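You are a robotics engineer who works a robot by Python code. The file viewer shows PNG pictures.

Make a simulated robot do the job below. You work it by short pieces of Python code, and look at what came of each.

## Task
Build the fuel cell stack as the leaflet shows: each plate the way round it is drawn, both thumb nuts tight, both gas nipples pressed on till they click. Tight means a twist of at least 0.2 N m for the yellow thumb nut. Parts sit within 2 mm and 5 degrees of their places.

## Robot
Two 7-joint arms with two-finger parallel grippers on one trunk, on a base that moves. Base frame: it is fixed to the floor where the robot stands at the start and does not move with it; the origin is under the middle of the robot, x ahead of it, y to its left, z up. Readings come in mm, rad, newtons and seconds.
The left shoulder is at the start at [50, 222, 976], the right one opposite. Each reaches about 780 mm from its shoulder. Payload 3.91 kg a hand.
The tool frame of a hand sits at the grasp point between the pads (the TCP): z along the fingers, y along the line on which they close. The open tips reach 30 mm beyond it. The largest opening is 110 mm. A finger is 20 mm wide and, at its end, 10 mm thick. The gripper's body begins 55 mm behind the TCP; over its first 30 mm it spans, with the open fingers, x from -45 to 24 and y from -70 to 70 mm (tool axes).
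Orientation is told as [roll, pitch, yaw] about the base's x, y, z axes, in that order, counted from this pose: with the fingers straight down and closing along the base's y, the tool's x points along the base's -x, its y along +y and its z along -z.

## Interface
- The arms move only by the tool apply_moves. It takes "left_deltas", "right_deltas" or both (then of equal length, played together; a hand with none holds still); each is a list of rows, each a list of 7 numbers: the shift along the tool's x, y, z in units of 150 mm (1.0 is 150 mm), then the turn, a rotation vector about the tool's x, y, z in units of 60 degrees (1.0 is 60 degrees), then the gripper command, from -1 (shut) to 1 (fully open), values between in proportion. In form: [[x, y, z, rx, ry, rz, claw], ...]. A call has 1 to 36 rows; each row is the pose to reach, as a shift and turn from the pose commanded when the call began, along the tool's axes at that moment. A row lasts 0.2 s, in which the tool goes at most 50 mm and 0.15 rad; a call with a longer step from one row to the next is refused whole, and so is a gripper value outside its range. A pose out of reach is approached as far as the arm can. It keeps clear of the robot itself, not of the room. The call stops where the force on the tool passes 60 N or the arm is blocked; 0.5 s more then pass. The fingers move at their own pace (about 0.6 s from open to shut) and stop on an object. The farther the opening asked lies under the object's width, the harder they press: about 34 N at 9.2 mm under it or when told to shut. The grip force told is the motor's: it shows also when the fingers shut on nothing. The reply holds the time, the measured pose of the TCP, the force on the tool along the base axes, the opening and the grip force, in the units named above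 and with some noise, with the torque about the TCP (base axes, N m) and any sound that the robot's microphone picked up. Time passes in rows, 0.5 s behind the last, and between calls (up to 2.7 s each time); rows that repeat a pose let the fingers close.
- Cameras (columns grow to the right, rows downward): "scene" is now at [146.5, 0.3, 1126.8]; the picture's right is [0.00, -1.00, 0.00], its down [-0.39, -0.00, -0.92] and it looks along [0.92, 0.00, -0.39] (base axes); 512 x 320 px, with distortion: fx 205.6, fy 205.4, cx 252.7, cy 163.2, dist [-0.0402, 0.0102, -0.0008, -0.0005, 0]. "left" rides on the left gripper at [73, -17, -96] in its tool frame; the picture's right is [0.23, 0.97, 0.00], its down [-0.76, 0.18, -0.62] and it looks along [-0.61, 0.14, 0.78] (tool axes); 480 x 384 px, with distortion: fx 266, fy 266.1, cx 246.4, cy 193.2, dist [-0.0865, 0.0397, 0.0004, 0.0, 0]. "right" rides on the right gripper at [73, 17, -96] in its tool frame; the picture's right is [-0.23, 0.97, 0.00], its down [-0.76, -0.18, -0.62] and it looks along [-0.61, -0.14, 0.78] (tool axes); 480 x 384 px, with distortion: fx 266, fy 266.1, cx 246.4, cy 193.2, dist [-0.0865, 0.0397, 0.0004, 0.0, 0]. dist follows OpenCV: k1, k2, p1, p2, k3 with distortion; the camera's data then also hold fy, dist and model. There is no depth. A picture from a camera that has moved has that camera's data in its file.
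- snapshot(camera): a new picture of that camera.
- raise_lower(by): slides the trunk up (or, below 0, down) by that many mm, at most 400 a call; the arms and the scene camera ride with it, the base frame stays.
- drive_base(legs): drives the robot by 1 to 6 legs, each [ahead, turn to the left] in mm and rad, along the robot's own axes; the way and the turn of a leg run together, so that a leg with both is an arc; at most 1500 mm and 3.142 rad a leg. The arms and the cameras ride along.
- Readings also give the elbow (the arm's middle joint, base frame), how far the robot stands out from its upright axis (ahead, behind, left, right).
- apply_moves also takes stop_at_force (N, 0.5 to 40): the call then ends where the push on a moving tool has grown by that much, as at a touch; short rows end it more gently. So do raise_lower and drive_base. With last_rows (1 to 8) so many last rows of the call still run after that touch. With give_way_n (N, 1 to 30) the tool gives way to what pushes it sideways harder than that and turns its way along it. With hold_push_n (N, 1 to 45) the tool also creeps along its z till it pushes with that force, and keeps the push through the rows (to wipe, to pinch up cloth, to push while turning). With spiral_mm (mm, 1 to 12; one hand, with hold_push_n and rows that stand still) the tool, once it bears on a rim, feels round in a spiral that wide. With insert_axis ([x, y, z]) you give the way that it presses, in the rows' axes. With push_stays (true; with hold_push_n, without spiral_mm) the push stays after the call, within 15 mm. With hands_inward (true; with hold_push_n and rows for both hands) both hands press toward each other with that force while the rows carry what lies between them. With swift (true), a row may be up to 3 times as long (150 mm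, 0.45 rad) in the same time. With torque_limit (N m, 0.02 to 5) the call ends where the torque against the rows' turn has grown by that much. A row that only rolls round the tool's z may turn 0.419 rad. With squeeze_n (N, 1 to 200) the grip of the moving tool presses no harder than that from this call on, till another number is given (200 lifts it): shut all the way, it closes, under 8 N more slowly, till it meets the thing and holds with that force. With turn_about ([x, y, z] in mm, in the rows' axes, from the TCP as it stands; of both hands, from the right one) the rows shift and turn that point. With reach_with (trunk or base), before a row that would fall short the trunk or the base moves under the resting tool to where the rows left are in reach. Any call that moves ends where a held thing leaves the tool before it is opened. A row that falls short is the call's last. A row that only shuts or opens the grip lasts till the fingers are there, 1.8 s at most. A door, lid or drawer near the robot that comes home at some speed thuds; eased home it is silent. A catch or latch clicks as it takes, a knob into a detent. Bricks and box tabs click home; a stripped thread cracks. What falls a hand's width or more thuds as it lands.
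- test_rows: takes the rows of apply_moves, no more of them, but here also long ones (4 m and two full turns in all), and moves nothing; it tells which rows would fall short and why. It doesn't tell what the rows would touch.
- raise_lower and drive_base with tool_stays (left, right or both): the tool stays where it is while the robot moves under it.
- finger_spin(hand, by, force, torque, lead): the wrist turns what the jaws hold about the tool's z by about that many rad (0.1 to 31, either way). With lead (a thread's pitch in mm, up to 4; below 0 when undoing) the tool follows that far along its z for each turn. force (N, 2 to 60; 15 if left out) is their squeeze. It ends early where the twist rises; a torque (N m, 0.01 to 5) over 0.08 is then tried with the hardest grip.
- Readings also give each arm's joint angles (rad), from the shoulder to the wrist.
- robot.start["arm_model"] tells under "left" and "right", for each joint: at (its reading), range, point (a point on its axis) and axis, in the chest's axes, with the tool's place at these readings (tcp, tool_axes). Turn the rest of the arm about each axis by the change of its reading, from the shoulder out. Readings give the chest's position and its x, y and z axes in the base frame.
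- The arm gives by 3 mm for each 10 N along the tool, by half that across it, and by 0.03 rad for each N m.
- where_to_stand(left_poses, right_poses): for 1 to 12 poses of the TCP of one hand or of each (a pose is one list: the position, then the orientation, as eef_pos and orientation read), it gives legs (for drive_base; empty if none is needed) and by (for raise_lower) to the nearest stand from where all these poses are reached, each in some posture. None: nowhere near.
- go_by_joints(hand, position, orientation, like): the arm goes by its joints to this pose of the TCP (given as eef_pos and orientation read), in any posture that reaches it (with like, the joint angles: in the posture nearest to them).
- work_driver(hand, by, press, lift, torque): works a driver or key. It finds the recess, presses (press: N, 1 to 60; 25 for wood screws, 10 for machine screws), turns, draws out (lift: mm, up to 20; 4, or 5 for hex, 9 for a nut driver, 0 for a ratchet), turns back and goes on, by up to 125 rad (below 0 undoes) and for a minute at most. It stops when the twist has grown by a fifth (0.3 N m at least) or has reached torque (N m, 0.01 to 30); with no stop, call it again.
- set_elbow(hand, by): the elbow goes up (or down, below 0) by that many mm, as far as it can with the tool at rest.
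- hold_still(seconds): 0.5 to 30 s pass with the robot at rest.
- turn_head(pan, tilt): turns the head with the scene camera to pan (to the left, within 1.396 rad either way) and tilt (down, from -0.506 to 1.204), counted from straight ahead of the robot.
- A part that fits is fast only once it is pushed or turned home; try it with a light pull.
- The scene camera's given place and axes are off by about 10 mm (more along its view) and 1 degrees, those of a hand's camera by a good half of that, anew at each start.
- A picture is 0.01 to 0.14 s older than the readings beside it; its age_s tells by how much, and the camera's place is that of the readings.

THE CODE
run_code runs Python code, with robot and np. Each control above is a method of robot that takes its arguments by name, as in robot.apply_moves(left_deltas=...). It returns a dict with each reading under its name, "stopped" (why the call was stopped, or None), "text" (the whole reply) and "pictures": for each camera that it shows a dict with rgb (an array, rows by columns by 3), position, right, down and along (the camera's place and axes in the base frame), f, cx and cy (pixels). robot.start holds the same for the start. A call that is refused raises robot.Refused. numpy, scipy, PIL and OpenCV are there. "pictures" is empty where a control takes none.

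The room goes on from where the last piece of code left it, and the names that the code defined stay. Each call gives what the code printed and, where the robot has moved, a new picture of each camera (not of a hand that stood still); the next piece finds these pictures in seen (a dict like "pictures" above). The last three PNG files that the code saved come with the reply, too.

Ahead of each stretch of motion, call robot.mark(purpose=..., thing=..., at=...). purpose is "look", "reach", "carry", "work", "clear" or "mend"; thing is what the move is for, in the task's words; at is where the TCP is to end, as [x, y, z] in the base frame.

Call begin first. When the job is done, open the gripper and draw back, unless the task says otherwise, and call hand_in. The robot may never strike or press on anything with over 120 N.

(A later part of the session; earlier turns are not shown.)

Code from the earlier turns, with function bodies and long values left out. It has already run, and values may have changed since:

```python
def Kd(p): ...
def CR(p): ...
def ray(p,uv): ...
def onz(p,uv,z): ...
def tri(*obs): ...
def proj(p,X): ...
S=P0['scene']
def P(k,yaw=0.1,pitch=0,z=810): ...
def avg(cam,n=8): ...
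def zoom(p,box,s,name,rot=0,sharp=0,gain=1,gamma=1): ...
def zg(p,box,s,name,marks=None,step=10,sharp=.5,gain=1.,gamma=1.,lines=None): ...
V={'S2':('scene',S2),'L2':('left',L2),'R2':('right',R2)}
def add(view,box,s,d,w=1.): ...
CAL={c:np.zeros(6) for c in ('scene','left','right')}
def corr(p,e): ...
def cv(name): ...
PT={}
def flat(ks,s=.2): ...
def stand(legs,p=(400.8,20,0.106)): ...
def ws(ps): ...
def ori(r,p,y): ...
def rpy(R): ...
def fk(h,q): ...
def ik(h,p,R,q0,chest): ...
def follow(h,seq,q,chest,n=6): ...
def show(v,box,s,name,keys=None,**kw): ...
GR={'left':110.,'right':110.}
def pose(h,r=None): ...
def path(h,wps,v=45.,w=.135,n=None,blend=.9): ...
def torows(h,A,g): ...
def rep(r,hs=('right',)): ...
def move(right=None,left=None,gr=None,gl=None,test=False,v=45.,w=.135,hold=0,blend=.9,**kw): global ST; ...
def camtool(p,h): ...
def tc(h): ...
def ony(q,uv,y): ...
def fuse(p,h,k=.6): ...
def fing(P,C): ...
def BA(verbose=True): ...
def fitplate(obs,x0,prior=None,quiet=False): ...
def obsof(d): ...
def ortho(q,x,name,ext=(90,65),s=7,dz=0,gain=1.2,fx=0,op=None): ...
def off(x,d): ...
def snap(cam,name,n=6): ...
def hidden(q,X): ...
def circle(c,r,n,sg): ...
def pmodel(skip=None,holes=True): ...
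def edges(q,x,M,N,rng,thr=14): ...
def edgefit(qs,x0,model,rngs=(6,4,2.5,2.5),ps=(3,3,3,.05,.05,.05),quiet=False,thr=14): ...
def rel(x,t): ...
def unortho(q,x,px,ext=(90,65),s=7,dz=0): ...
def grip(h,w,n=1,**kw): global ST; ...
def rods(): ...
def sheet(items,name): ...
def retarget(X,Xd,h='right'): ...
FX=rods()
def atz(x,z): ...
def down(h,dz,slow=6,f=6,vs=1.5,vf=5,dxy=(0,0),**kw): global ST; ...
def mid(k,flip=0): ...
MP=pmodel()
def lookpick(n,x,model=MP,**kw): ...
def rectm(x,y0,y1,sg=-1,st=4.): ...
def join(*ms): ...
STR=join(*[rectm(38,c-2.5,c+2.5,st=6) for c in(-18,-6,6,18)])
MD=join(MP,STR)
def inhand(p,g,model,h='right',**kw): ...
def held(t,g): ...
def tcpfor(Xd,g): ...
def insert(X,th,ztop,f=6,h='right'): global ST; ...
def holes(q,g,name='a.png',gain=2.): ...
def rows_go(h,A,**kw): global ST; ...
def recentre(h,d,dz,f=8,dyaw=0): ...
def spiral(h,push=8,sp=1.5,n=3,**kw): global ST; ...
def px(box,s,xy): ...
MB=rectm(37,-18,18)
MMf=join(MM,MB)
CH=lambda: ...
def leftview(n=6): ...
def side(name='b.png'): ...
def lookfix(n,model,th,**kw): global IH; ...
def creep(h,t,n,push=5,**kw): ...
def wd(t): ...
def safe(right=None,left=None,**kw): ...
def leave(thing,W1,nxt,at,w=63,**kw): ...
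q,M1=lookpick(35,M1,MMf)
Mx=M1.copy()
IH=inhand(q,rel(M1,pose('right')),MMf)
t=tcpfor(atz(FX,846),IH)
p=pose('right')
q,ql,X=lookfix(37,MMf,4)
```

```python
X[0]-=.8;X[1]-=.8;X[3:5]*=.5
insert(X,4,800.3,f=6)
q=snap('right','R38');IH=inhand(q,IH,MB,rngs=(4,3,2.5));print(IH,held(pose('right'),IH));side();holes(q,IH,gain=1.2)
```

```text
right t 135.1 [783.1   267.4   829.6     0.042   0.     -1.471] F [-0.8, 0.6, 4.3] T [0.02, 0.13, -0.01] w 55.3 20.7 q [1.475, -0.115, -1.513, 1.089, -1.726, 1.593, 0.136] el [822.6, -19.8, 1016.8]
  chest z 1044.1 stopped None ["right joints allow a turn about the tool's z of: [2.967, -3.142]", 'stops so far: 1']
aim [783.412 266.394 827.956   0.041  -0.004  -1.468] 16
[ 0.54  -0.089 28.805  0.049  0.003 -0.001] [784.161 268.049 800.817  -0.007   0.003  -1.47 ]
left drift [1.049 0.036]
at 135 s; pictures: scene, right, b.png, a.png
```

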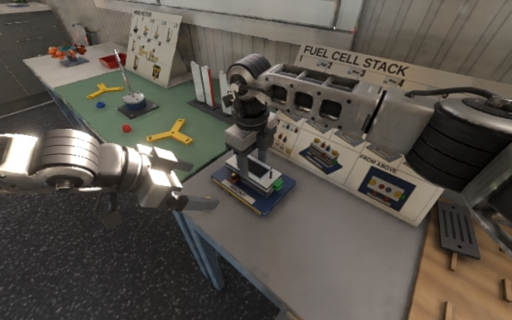

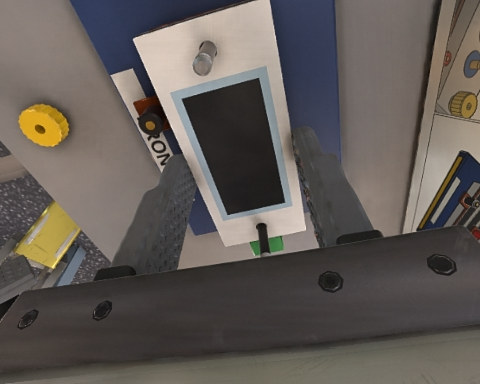

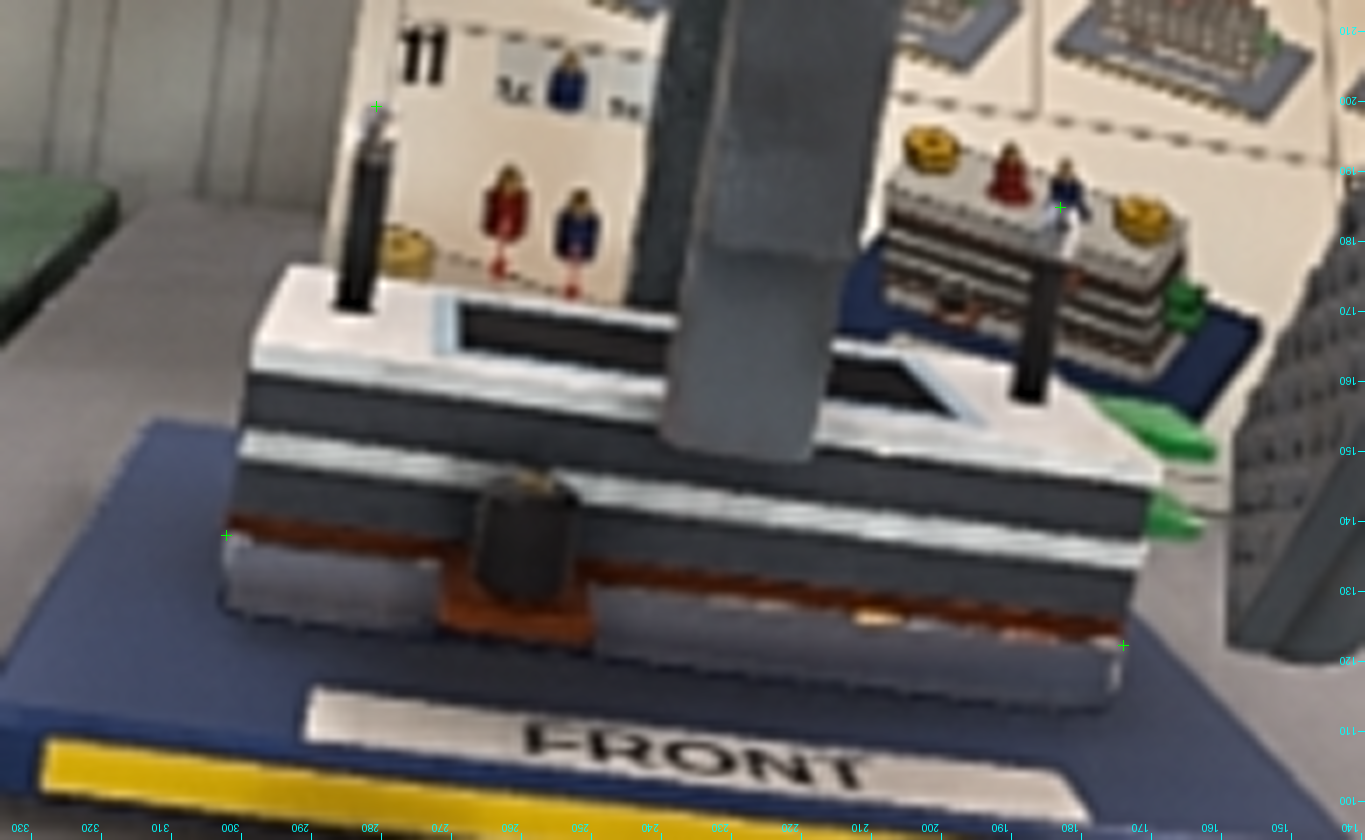

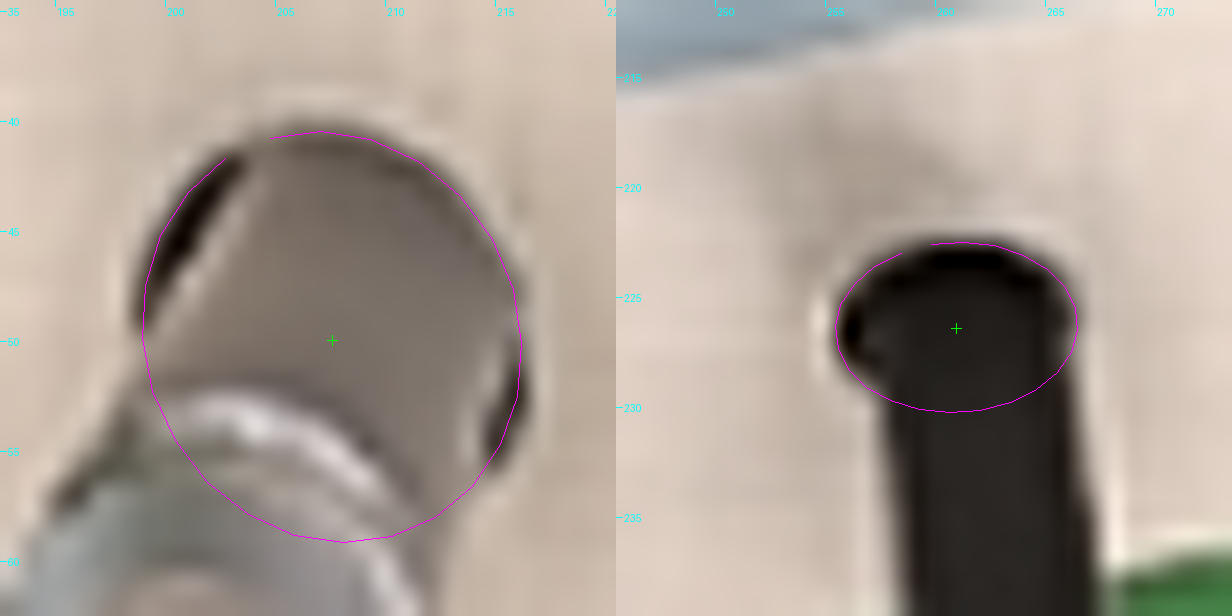

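```python
q2,q3=cv('R2'),cv('R3');s2,s4=cv('S2'),cv('S4');s38=snap('scene','S38',8)
LB,e=tri((q2,px((0,60),5,(1306,652))),(q3,(161.3,148.2)));print('leaf bottom right',LB,e)
LT,e=tri((s2,(313.5,76)),(s4,(217.3,49.3)),(corr(S,CAL['scene']),px((130,85),6,(820,80))));print('leaf top right',LT,e)
LL,e=tri((cv('L2'),(284.5,169.3)),(cv('L3'),(178,185.5)),(s4,(38,210)));print('bottom left',LL,e)
D1=fitplate(obsof({'d1f':(53,0,0),'d1n':(-53,0,0),'d1a':(-65,28,0),'d1b':(-65,-28,0),'d1c':(65,28,0)}),[993,-124,770,.1,0,-2.87])
print([off(D1,(a*65,b*28,0))[:3].round(1) for a in(1,-1) for b in(1,-1)])
ortho(q2,D1,'a.png',op=63,s=5,gain=1.5,ext=(110,90))
zg(s38,(400,80,512,300),5,'b.png',marks=proj(s38,[LB,LT,off(D1,(53,0,0))[:3],off(D1,(-53,0,0))[:3],PT['nut2']]),gain=1.4)
s5=cv('S5');t5=V['S5'][1]['tcp']['right']
def boxl(q,t,x0,x1,y,z): return proj(q,[off(t,m)[:3] for m in[(x0,-y,z),(x1,-y,z),(x1,y,z),(x0,y,z),(x0,-y,z)]])
s8=cv('S8');t8=V['S8'][1]['tcp']['right']
sheet([(s5,(315,110),60,6,dict(gain=1.6,lines=[boxl(s5,t5,-45,24,70,z) for z in(-55,-85,-115)])),(s8,(268,70),60,6,dict(gain=1.6,lines=[boxl(s8,t8,-45,24,70,z) for z in(-55,-85,-115)]))],'c.png')
```

```text
leaf bottom right [957.963 -71.857 740.782] [1.3, 1.3]
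leaf top right [1108.155  -55.226 1009.421] [0.6, 1.9, 1.5]
bottom left [901.142 344.849 753.024] [0.7, 0.4, 0.3]
plate [ 993.925 -124.374  769.798    0.153   -0.031   -2.865] sd [0.822 0.339 0.879 0.015 0.006 0.004] rms 0.26
[array([1064.1, -133.2,  772. ]), array([1048.7,  -80. ,  763.5]), array([ 939.1, -168.7,  776.1]), array([ 923.7, -115.5,  767.6])]
at 135 s; pictures: a.png, b.png, c.png
```

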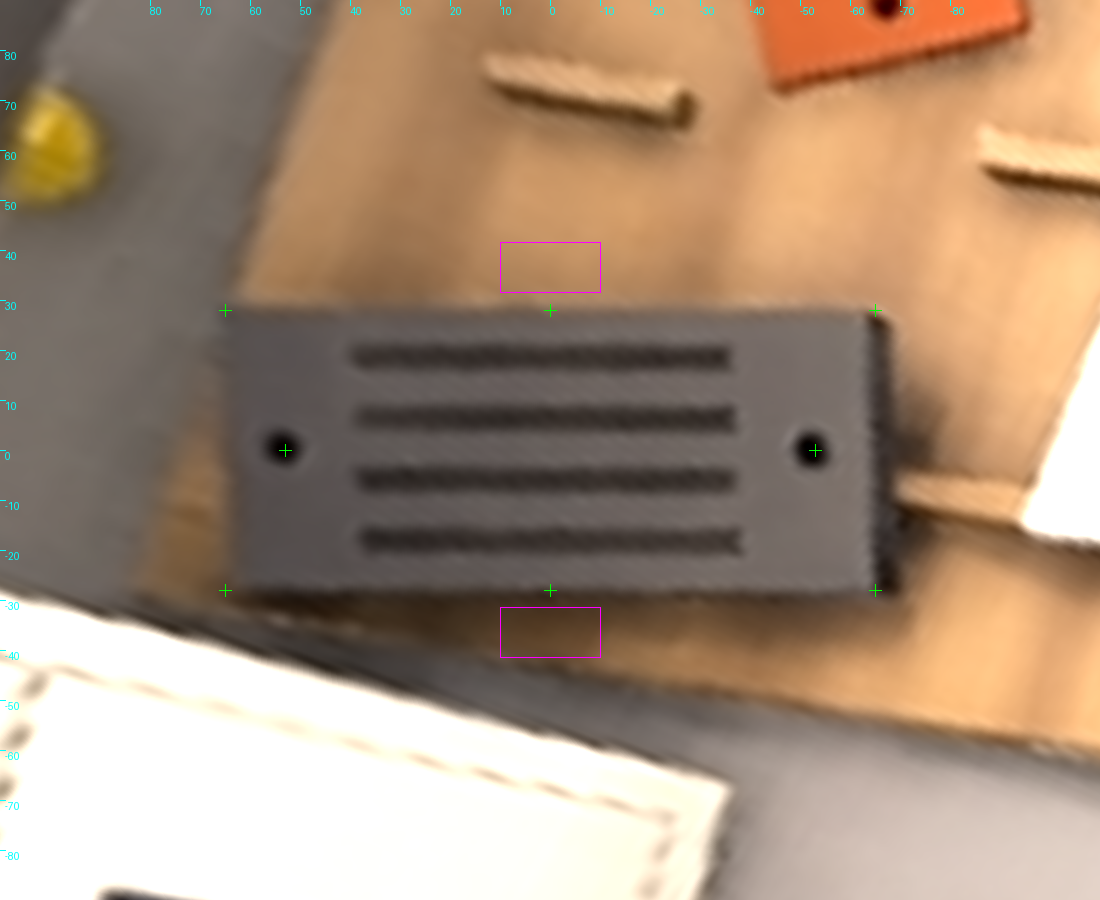

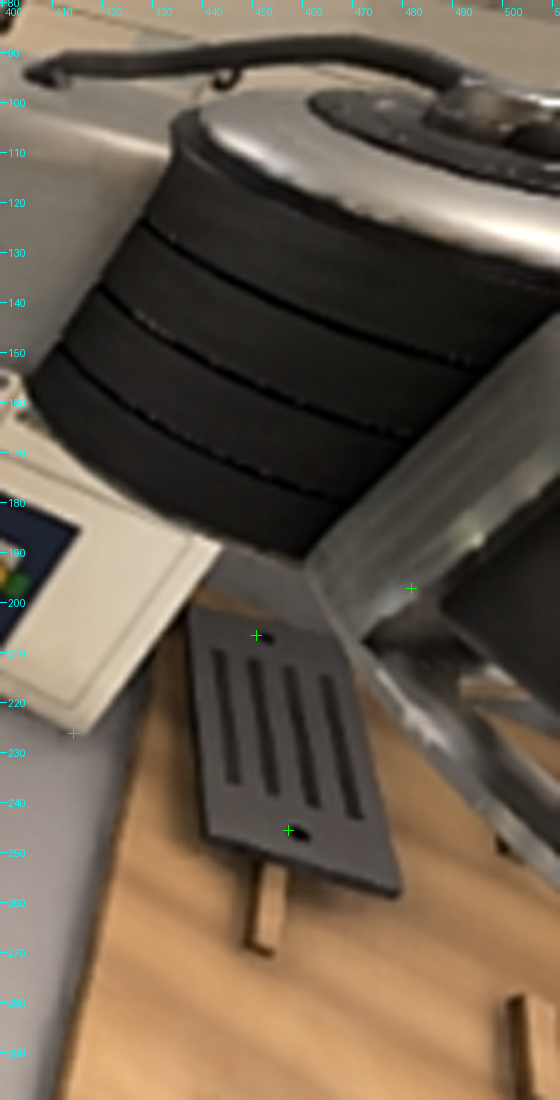

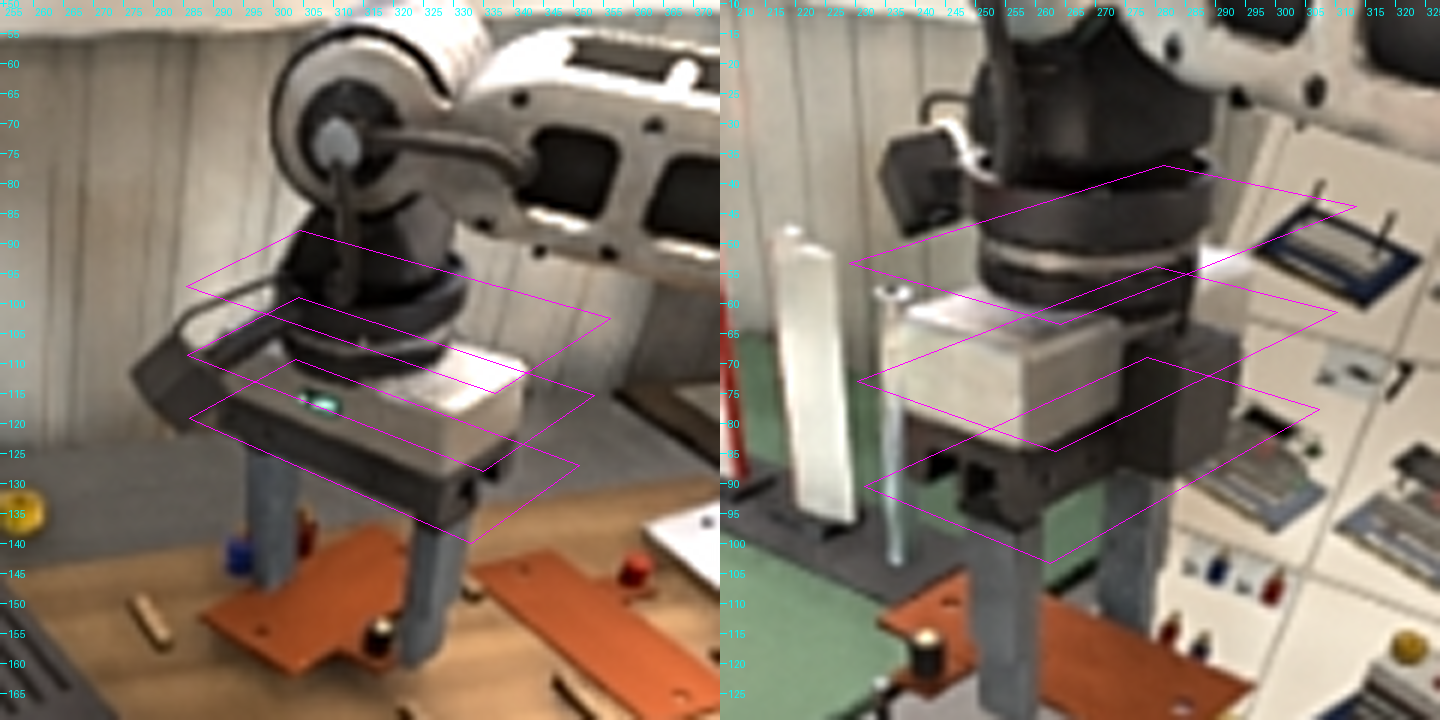

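```python
def flip(x,s=1): return np.r_[x[:3],-x[3],-x[4],x[5]+s*np.pi]
D1=flip(D1);Dx=D1.copy();Dx[3]=-.12
leave('second membrane',[[830,0,882,0,0,-.6],off(Dx,(75,-8,-95)),off(Dx,(30,-3,-62))],'third graphite plate',off(Dx,(18,0,-27)))
q,D1=lookpick(39,D1,MP,thr=6);D1=edgefit(q,D1,MD,rngs=(3,2.5),thr=6);print(rel(D1,pose('right')));ortho(q,D1,'a.png',op=63,fx=18,ext=(90,90),s=6,gain=1.6)
s=snap('scene','S39',8);zg(s,(380,40,512,300),4,'b.png',gain=1.4)
```

```text
right t 136.1 [783.1   267.4   829.5     0.041   0.001  -1.472] F [0.0, 0.2, -0.4] T [-0.02, -0.03, 0.0] w 63.0 0.0 q [1.475, -0.113, -1.513, 1.091, -1.726, 1.593, 0.138] el [824.0, -17.8, 1017.0]
  chest z 1044.0 stopped None ['left_mean force: [0.21, 0.13, 0.02]', 'right_mean force: [-0.04, -0.1, 0.18]', "right joints allow a turn about the tool's z of: [2.967, -3.142]", 'stops so far: 1']
right t 139.9 [ 965.4   -128.4    832.6     -0.127    0.034    0.276] F [0.4, 0.2, 0.3] T [-0.02, -0.01, -0.02] w 63.0 0.0 q [1.36, 1.187, -1.395, 1.899, -1.689, 1.703, -2.108] el [874.2, -375.7, 1020.5]
  chest z 1044.0 stopped None ["right joints allow a turn about the tool's z of: [5.061, -0.873]", 'stops so far: 1']
edgefit [ 994.882 -123.719  770.562   -0.206    0.029    0.271] n [144] med 0.13 in 0.97
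rel [-31.734   4.223  60.95    0.079  -0.004   0.006] moved [ 0.957  0.655  0.764 -0.053 -0.002 -0.006]
edgefit [ 994.78  -123.673  770.853   -0.207    0.031    0.27 ] n [264] med 0.13 in 0.98
[-31.638   4.258  60.655   0.08   -0.002   0.006]
at 140 s; pictures: scene, right, a.png, b.png
```

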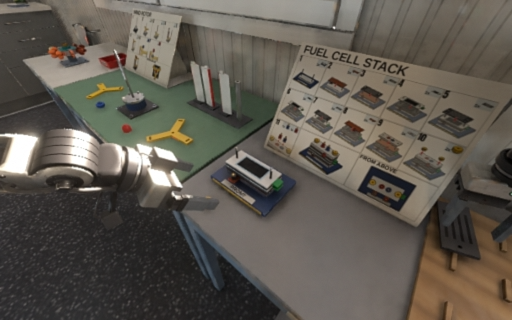

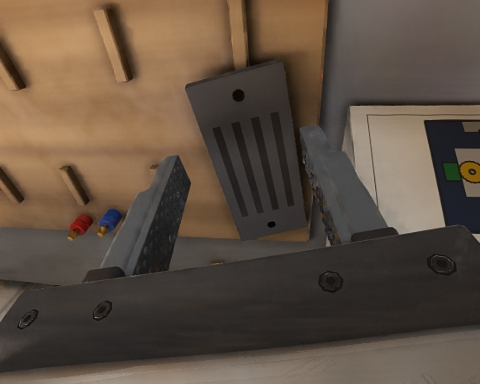

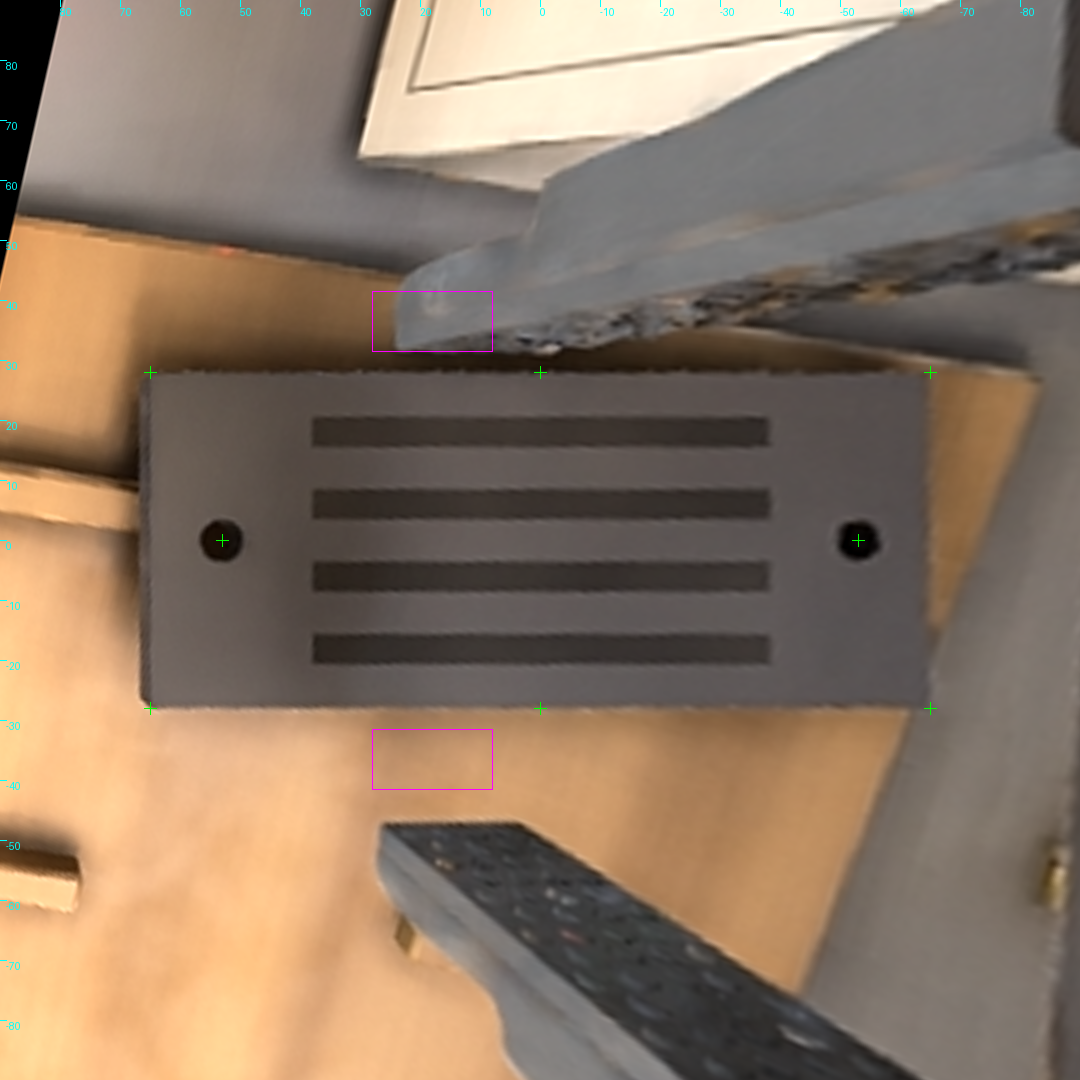

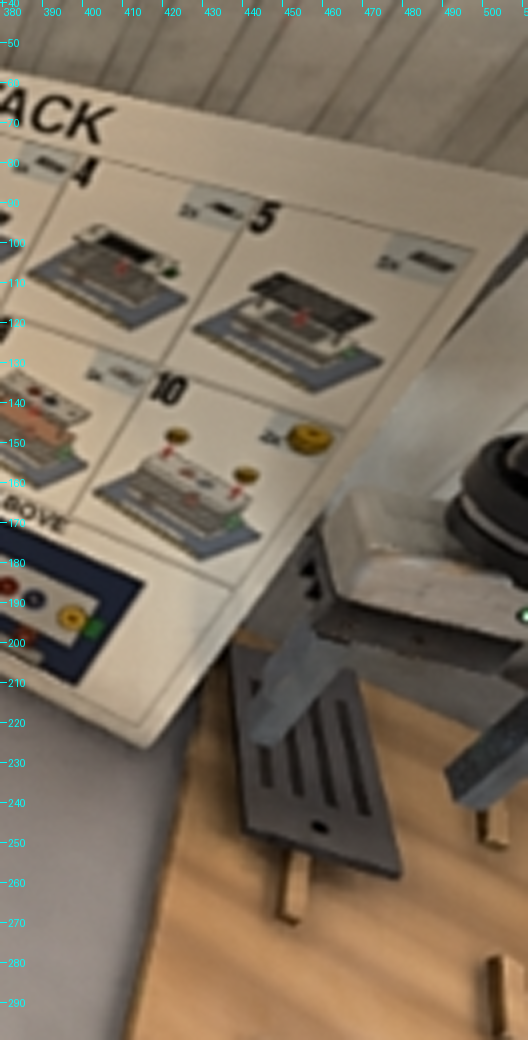

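```python
LB=onz(q,unortho(q,D1,(359,157),ext=(90,90),s=6),751);print(LB)
e1=np.array([-np.sin(.108),np.cos(.108),0]);e2=LT-LB;e2-=e1*(e2@e1);e2/=np.linalg.norm(e2);nn=np.cross(e1,e2);print(nn)
def handpts(w):
    P=[]
    def bx(x0,x1,y0,y1,z0,z1):
        for x in np.linspace(x0,x1,6):
            for y in np.linspace(y0,y1,14):
                for z in np.linspace(z0,z1,8): P.append((x,y,z))
    for s in(1,-1): bx(-10,10,s*w/2,s*(w/2+10),10,32);bx(-10,10,s*w/2,s*(w/2+17),-55,10)
    bx(-24,24,-64,64,-102,-55);bx(-45,-24,-28,28,-102,-55);bx(55,100,-5,42,-130,-75);bx(-45,45,-50,50,-240,-102)
    return np.array(P)
def leafclear(t,w=63):
    P=handpts(w);X=t[:3]+P@ori(*t[3:]).T-LB;d=np.hypot(np.maximum(-X@e1,0),np.maximum(-X@nn,0));i=d.argmin();return d[i].round(1),P[i]
Dx=D1.copy();Dx[3]=-.19
for x in (12,18,24): print(x,[leafclear(off(Dx,(x,0,-z))) for z in (26,40,70)])
```

```text
[951.233 -69.625 751.   ]
[ 0.849  0.092 -0.521]
12 [(np.float64(5.2), array([-10.   ,  48.5  ,  -8.571])), (np.float64(4.8), array([-10.   ,  48.5  ,   0.714])), (np.float64(11.0), array([-10.   ,  41.5  ,  25.714]))]
18 [(np.float64(7.9), array([-10.   ,  48.5  ,  -8.571])), (np.float64(7.5), array([-10. ,  48.5,  10. ])), (np.float64(13.8), array([-10. ,  41.5,  32. ]))]
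24 [(np.float64(10.4), array([-10.   ,  48.5  ,   0.714])), (np.float64(11.1), array([-10. ,  48.5,  10. ])), (np.float64(17.6), array([-10. ,  41.5,  32. ]))]
at 140 s; pictures: none, as the robot has not moved
```

```python
r=safe([off(Dx,(19,0,-36))],v=10,w=.04,stop_at_force=4)
q,D1=lookpick(40,D1,MP,thr=6);D1=edgefit(q,D1,MD,rngs=(3,2.5),thr=6);e=rel(D1,pose('right'));print(e)
assert not r['stopped'] and abs(e[1])<3.5 and abs(e[0]+19)<4
Dx=D1.copy();Dx[3]=-.19
r=move([off(Dx,(19,-.3,-34)),off(Dx,(19,-.3,-26.5))],v=3.5,blend=.4,stop_at_force=4)
grip('right',47,2)
q=snap('right','R41');IH=inhand(q,rel(D1,pose('right')),MP,thr=6);IH=inhand(q,IH,MD,thr=6,rngs=(3,2.5));print(IH)
```

```text
right t 141.5 [ 975.9   -121.8    806.7     -0.187    0.031    0.274] F [-0.3, -0.5, 0.5] T [-0.01, -0.02, 0.0] w 63.0 0.1 q [1.361, 1.121, -1.475, 1.833, -1.749, 1.682, -2.098] el [881.7, -359.5, 1016.0]
  chest z 1043.8 stopped None ["right joints allow a turn about the tool's z of: [5.061, -0.873]", 'stops so far: 1']
edgefit [ 994.636 -124.326  769.622   -0.202    0.036    0.272] n [137] med 0.11 in 0.99
rel [-18.495  -0.58   37.28    0.015   0.006   0.001] moved [-0.144 -0.652 -1.232  0.005  0.006  0.002]
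edgefit [ 994.571 -124.257  769.825   -0.204    0.036    0.272] n [256] med 0.13 in 0.99
[-18.444  -0.535  37.067   0.016   0.005   0.001]
right t 142.8 [ 975.7   -125.1    797.2     -0.187    0.032    0.264] F [0.2, 0.5, 0.0] T [0.01, -0.01, -0.01] w 63.0 0.1 q [1.34, 1.127, -1.484, 1.831, -1.763, 1.656, -2.094] el [877.5, -360.4, 1010.7]
  chest z 1043.8 stopped None ["right joints allow a turn about the tool's z of: [5.061, -0.873]", 'stops so far: 1']
right t 143.5 [ 975.6   -124.9    797.1     -0.187    0.027    0.266] F [-0.4, 0.2, -0.2] T [0.04, -0.01, 0.01] w 55.2 28.3 q [1.34, 1.127, -1.484, 1.831, -1.765, 1.656, -2.094] el [877.5, -360.4, 1010.7]
  chest z 1043.8 stopped None ['left_mean force: [0.09, 0.0, -0.34]', 'right_mean force: [-0.19, 0.08, 0.09]', "right joints allow a turn about the tool's z of: [5.061, -0.873]", 'stops so far: 1']
[-18.339  -0.061  25.709   0.01    0.001  -0.004]
at 144 s; pictures: scene, right, a.png
```

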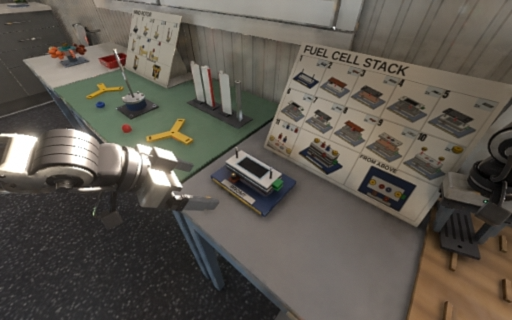

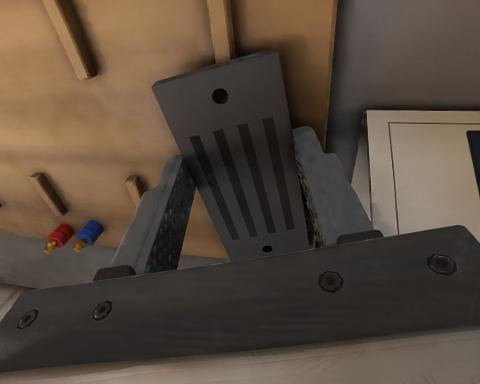

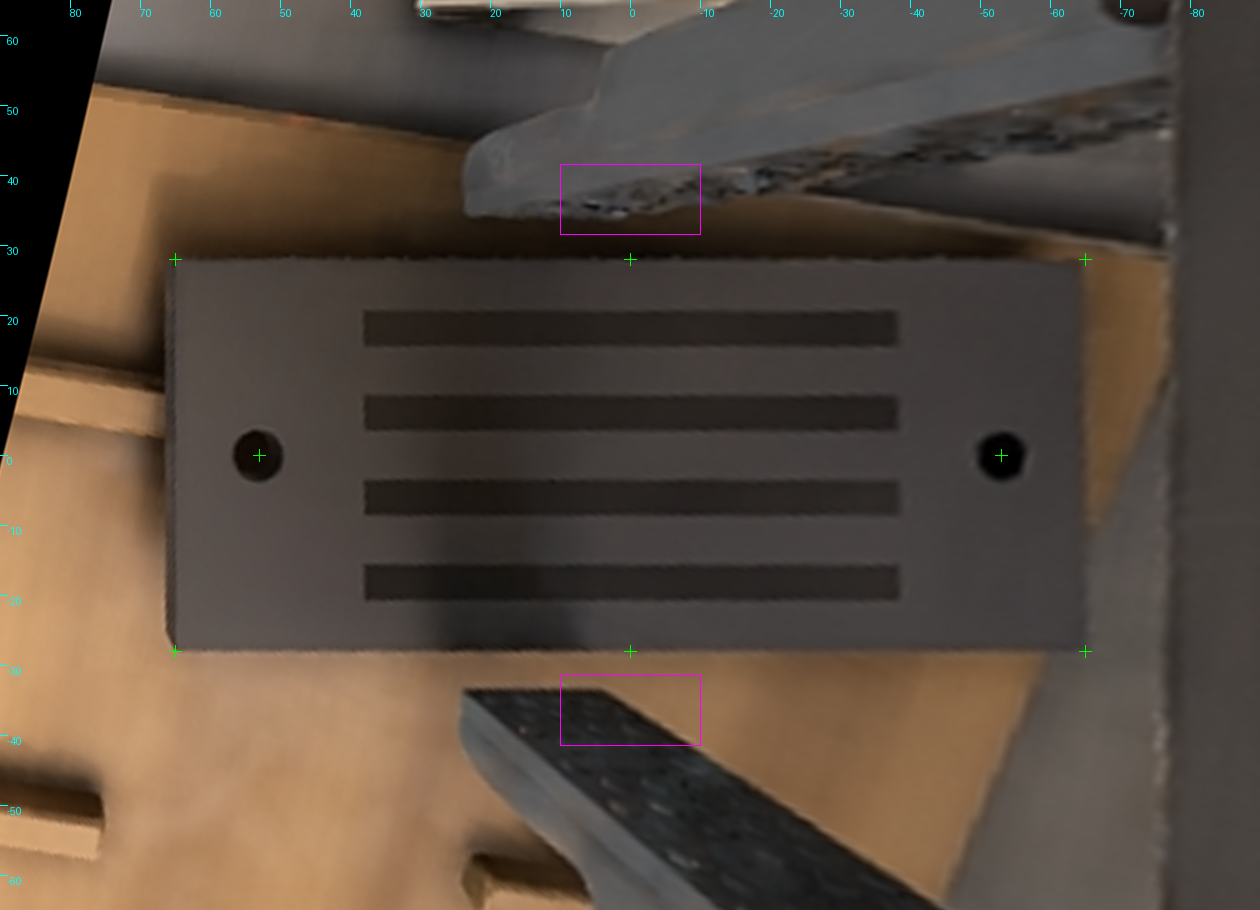

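```python
def plateclear(t,g):
    X=held(t,g);P=np.array([off(X,(a*65,b*28,7))[:3] for a in(1,-1) for b in(1,-1)])-LB;return np.hypot(np.maximum(-P@e1,0),np.maximum(-P@nn,0)).min().round(0)
robot.mark(purpose='carry',thing='third graphite plate',at=[782,286,834])
t=tcpfor(atz(FX,848),IH);p=pose('right')
W1=[p+[-2,-3,24,0,0,0],[865,-145,860,0,0,.1],[815,20,885,0,0,-.8],atz(off(t,(-100,0,0)),t[2]+10),atz(t,t[2]+6),t]
A=path('right',W1,v=38,blend=.4);print([(float(leafclear(a,56)[0]),float(plateclear(a,IH))) for a in A])
assert min(plateclear(a,IH) for a in A)>12
safe(W1,v=38,blend=.4)
q,ql,X=lookfix(42,STR,7,thr=6)
```

```text
[(17.3, 25.0), (35.9, 28.0), (64.1, 32.0), (96.6, 46.0), (112.9, 58.0), (114.4, 57.0), (116.5, 60.0), (118.8, 67.0), (121.6, 75.0), (124.8, 84.0), (128.2, 94.0), (129.0, 102.0), (128.7, 109.0), (128.8, 117.0), (129.5, 126.0), (130.8, 135.0), (130.9, 139.0), (129.8, 138.0), (128.3, 136.0), (125.5, 134.0)]
right t 147.9 [780.2   286.6   872.5     0.006  -0.003  -1.473] F [0.4, 1.3, -1.3] T [0.01, 0.01, 0.0] w 55.2 27.8 q [1.564, -0.202, -1.477, 0.922, -1.642, 1.648, 0.059] el [807.3, 1.6, 1042.5]
  chest z 1043.1 stopped None ["right joints allow a turn about the tool's z of: [2.967, -2.967]", 'stops so far: 1']
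left drift [0.851 0.338]
in hand [-18.065  -0.007  25.295   0.021   0.003  -0.004] 
plate [782.657 269.545 846.948  -0.014  -0.     -1.468] err [-1.375  1.887 14.448 -0.014 -0.    -0.001]
at 148 s; pictures: scene, right, a.png, b.png
```

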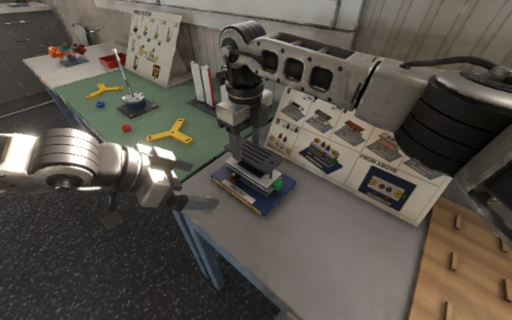

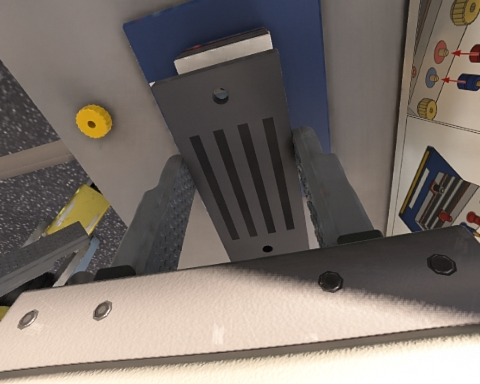

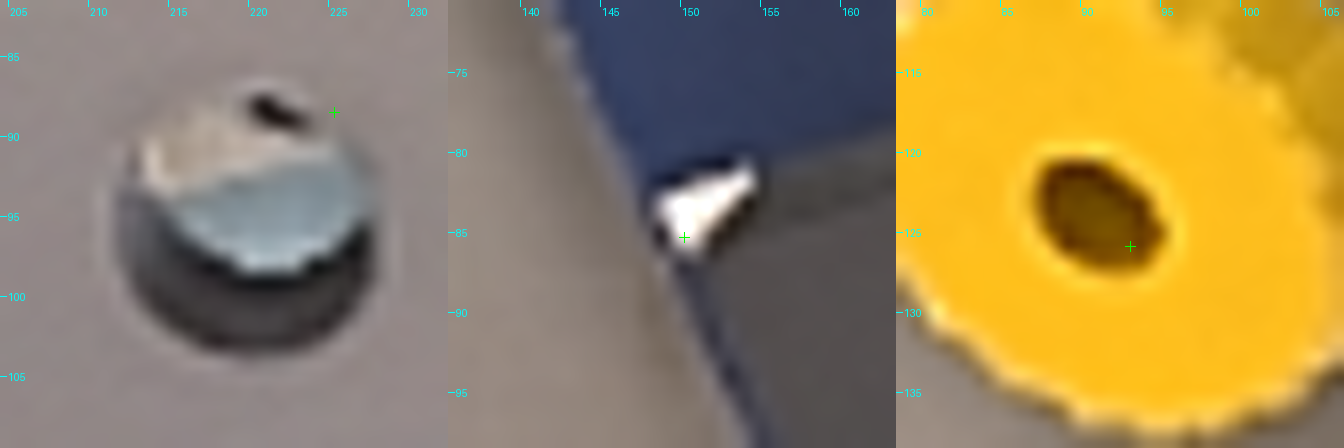

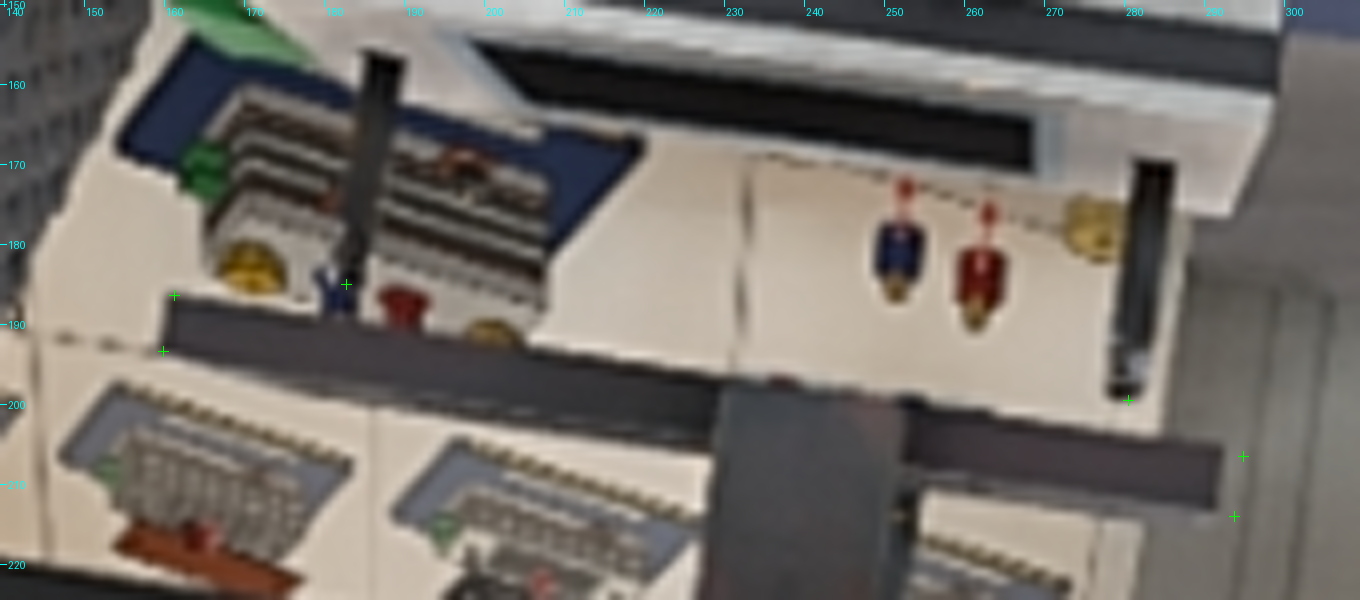

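```python
X[0]+=1.0;X[1]-=1.45;X[2]-=.7;X[3:5]*=.5
insert(X,7,807.6,f=6)
q=snap('right','R43');IH=inhand(q,IH,STR,thr=6,rngs=(4,3,2.5));print(IH,held(pose('right'),IH));side();holes(q,IH,gain=1.5)
```

```text
right t 151.1 [782.2   285.5   833.      0.01    0.     -1.469] F [-1.0, -0.5, 3.0] T [-0.03, -0.13, 0.01] w 55.2 28.1 q [1.497, -0.194, -1.518, 0.932, -1.677, 1.581, 0.059] el [806.5, -2.0, 1021.4]
  chest z 1043.1 stopped None ["right joints allow a turn about the tool's z of: [2.967, -2.967]", 'stops so far: 1']
aim [780.378 286.139 832.843   0.013  -0.003  -1.472] 15
[-18.054   0.005  25.27    0.02    0.004  -0.004] [784.291 267.565 807.731  -0.01    0.004  -1.465]
left drift [1.003 0.189]
at 151 s; pictures: scene, right, b.png, a.png
```

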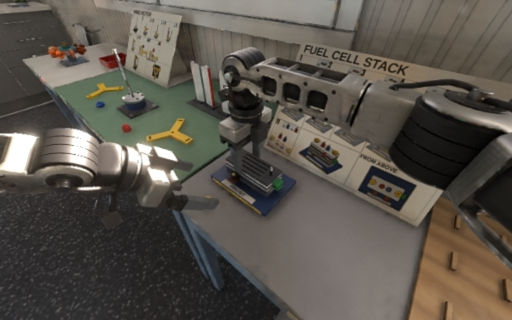

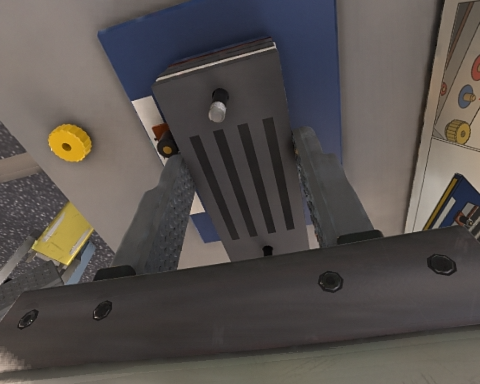

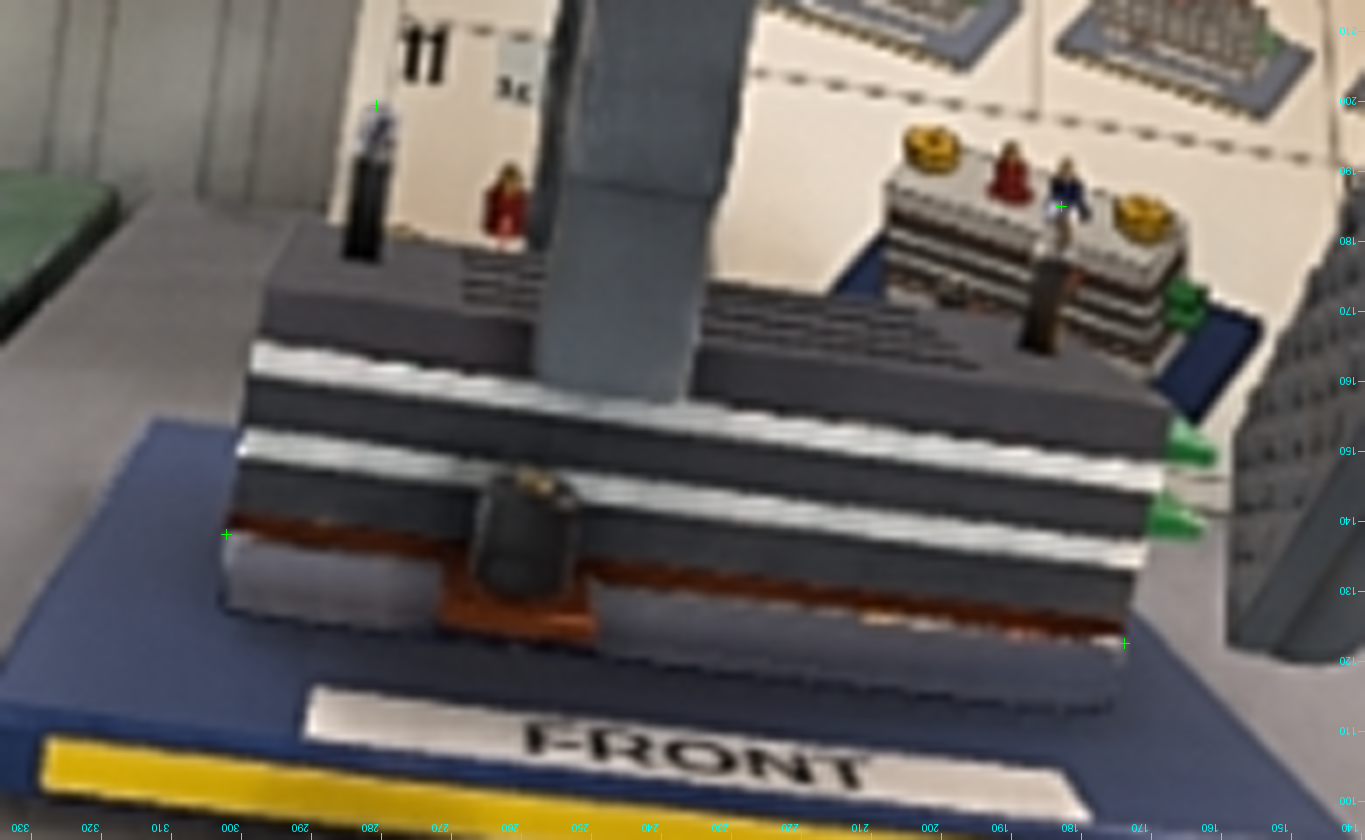

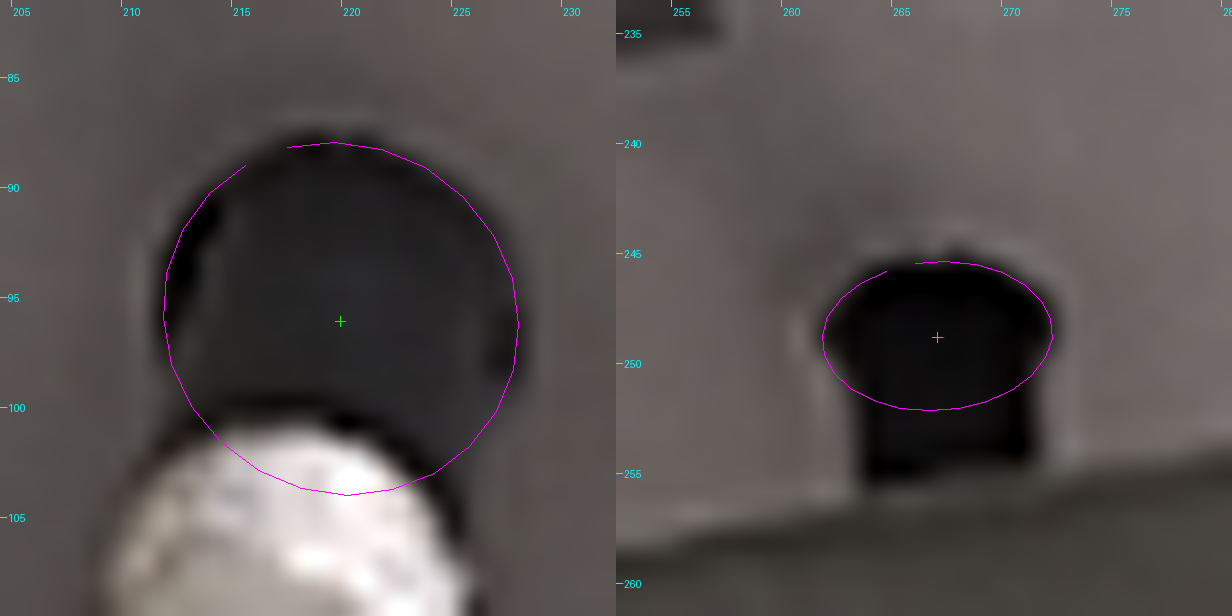

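```python
MC2=pmodel(lambda M:(M[:,1]<-27)&(M[:,0]<-11)&(M[:,0]>-39))
C2=edgefit([cv('R6'),cv('R25'),cv('R23')],mid('c2'),MC2);ortho(cv('R25'),C2,'a.png',op=64,s=6);ortho(cv('R4'),C2,'b.png',op=64,s=6)
TP=mid('tp');print(TP)
p=pose('right')
move([atz(p,882),[830,0,882,0,0,-.8],[930,-330,870,0,0,0],off(C2,(0,0,-65)),off(C2,(0,0,-28))],test=True,blend=.6)
T2=TP-[0,0,0,0,0,2*np.pi]
move([atz(p,882),[830,0,882,0,0,-.8],[930,-400,870,0,0,0],off(TP,(0,0,-65)),off(TP,(0,0,-24))],test=True,blend=.6)
move([atz(p,882),[830,0,882,0,0,-2.5],[930,-400,870,0,0,-5],off(T2,(0,0,-65)),off(T2,(0,0,-24))],test=True,blend=.6)
```

```text
edgefit [ 996.833 -409.306  759.991   -0.015   -0.003    0.21 ] n [72, 130, 121] med 0.18 in 0.84
[1007.336 -510.666  771.328    0.       0.       0.132]
20 rows every row is in reach
22 rows right hand would fall short: row 20, 21, 22 (row 20: joint 7 at its end (1 is at the shoulder); short by 20.0 mm and 0.017 rad; another posture of the arm reaches the last pose; with reach_with the robot looks for a place from which the rows are in reach)
38 rows right hand would fall short: row 13, 14, 15, 16, 17, 18, 19 (row 13: joint 7 at its end (1 is at the shoulder); short by 8.0 mm and 0.977 rad; another posture of the arm reaches the last pose; with reach_with the robot looks for a place from which the rows are in reach)
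at 151 s; pictures: scene, a.png, b.png
```

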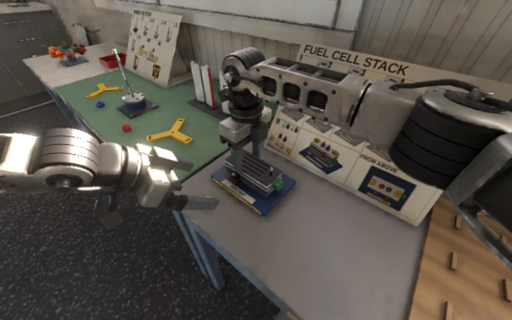

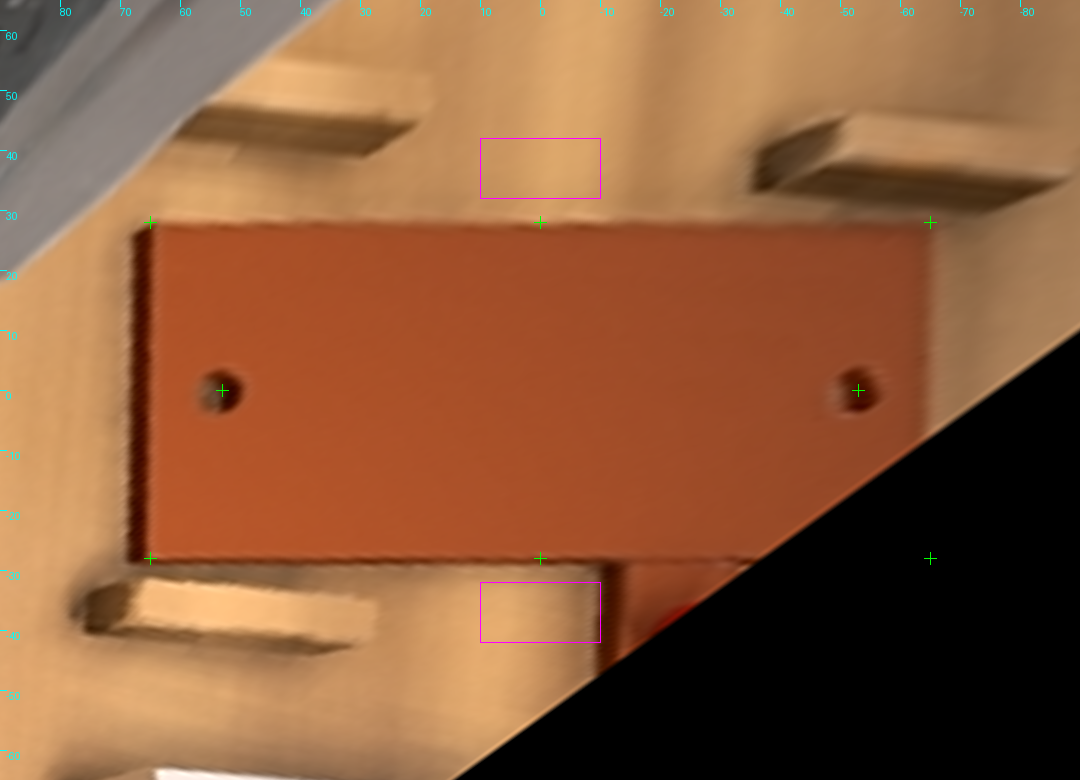

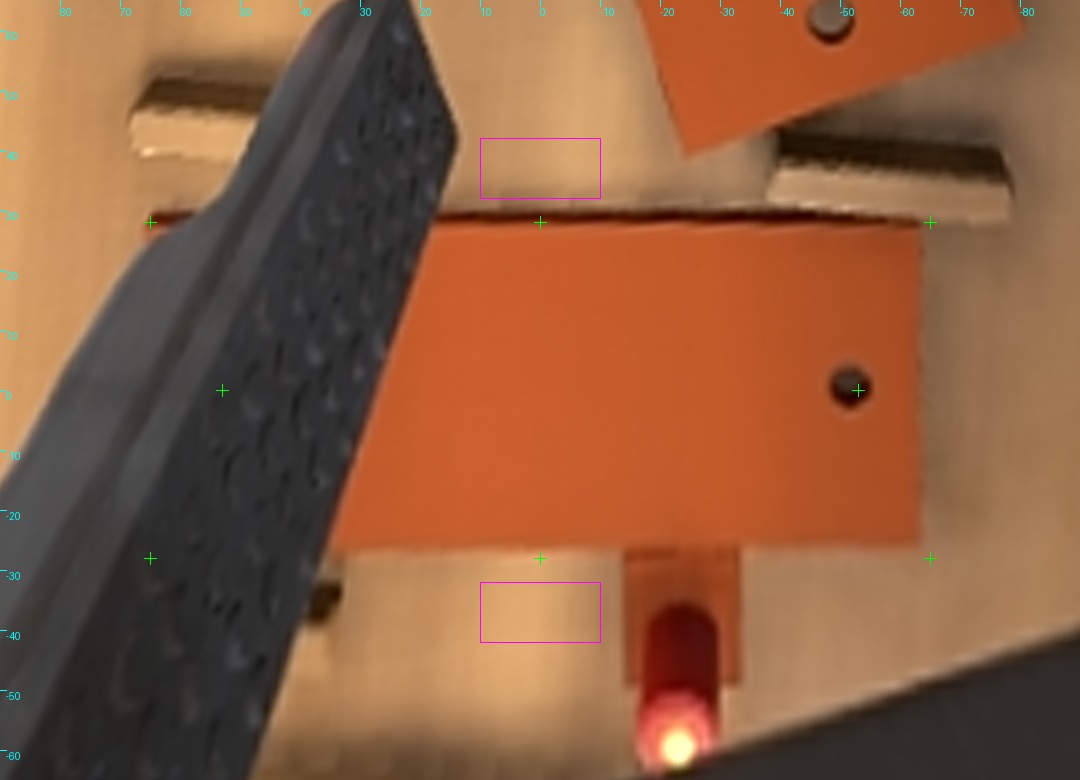

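```python
C2[3:5]=0;C2[2]=758.5
leave('third graphite plate',[[830,0,882,0,0,-.8],[930,-330,870,0,0,0],off(C2,(8,0,-80)),off(C2,(2,0,-60))],'copper plate with the red post',off(C2,(2,0,-29)),w=64)
q,C2=lookpick(44,C2,MC2)
```

```text
right t 151.7 [781.2   286.2   833.3     0.011   0.     -1.47 ] F [-0.4, -0.4, 0.0] T [0.03, 0.02, -0.02] w 64.4 0.1 q [1.497, -0.192, -1.52, 0.935, -1.679, 1.58, 0.063] el [807.6, -1.1, 1022.0]
  chest z 1043.1 stopped None ['left_mean force: [-0.16, -0.01, -0.02]', 'right_mean force: [-0.45, -0.12, 1.11]', "right joints allow a turn about the tool's z of: [2.967, -2.967]", 'stops so far: 1']
right t 156.2 [ 995.    -410.3    823.5     -0.002    0.001    0.211] F [-0.6, 0.8, 0.3] T [0.01, -0.03, -0.03] w 64.4 0.1 q [1.393, 1.862, -1.555, 1.663, -1.534, 1.412, -2.948] el [728.5, -506.3, 1057.2]
  chest z 1045.3 stopped None ["right joints allow a turn about the tool's z of: [5.934, 0.0]", 'stops so far: 1']
edgefit [ 996.562 -409.284  757.432   -0.004   -0.011    0.214] n [116] med 0.17 in 0.84
rel [-1.806  0.799 66.064  0.002 -0.012 -0.003] moved [-0.272  0.023 -1.068 -0.004 -0.011  0.004]
at 156 s; pictures: scene, right, a.png
```

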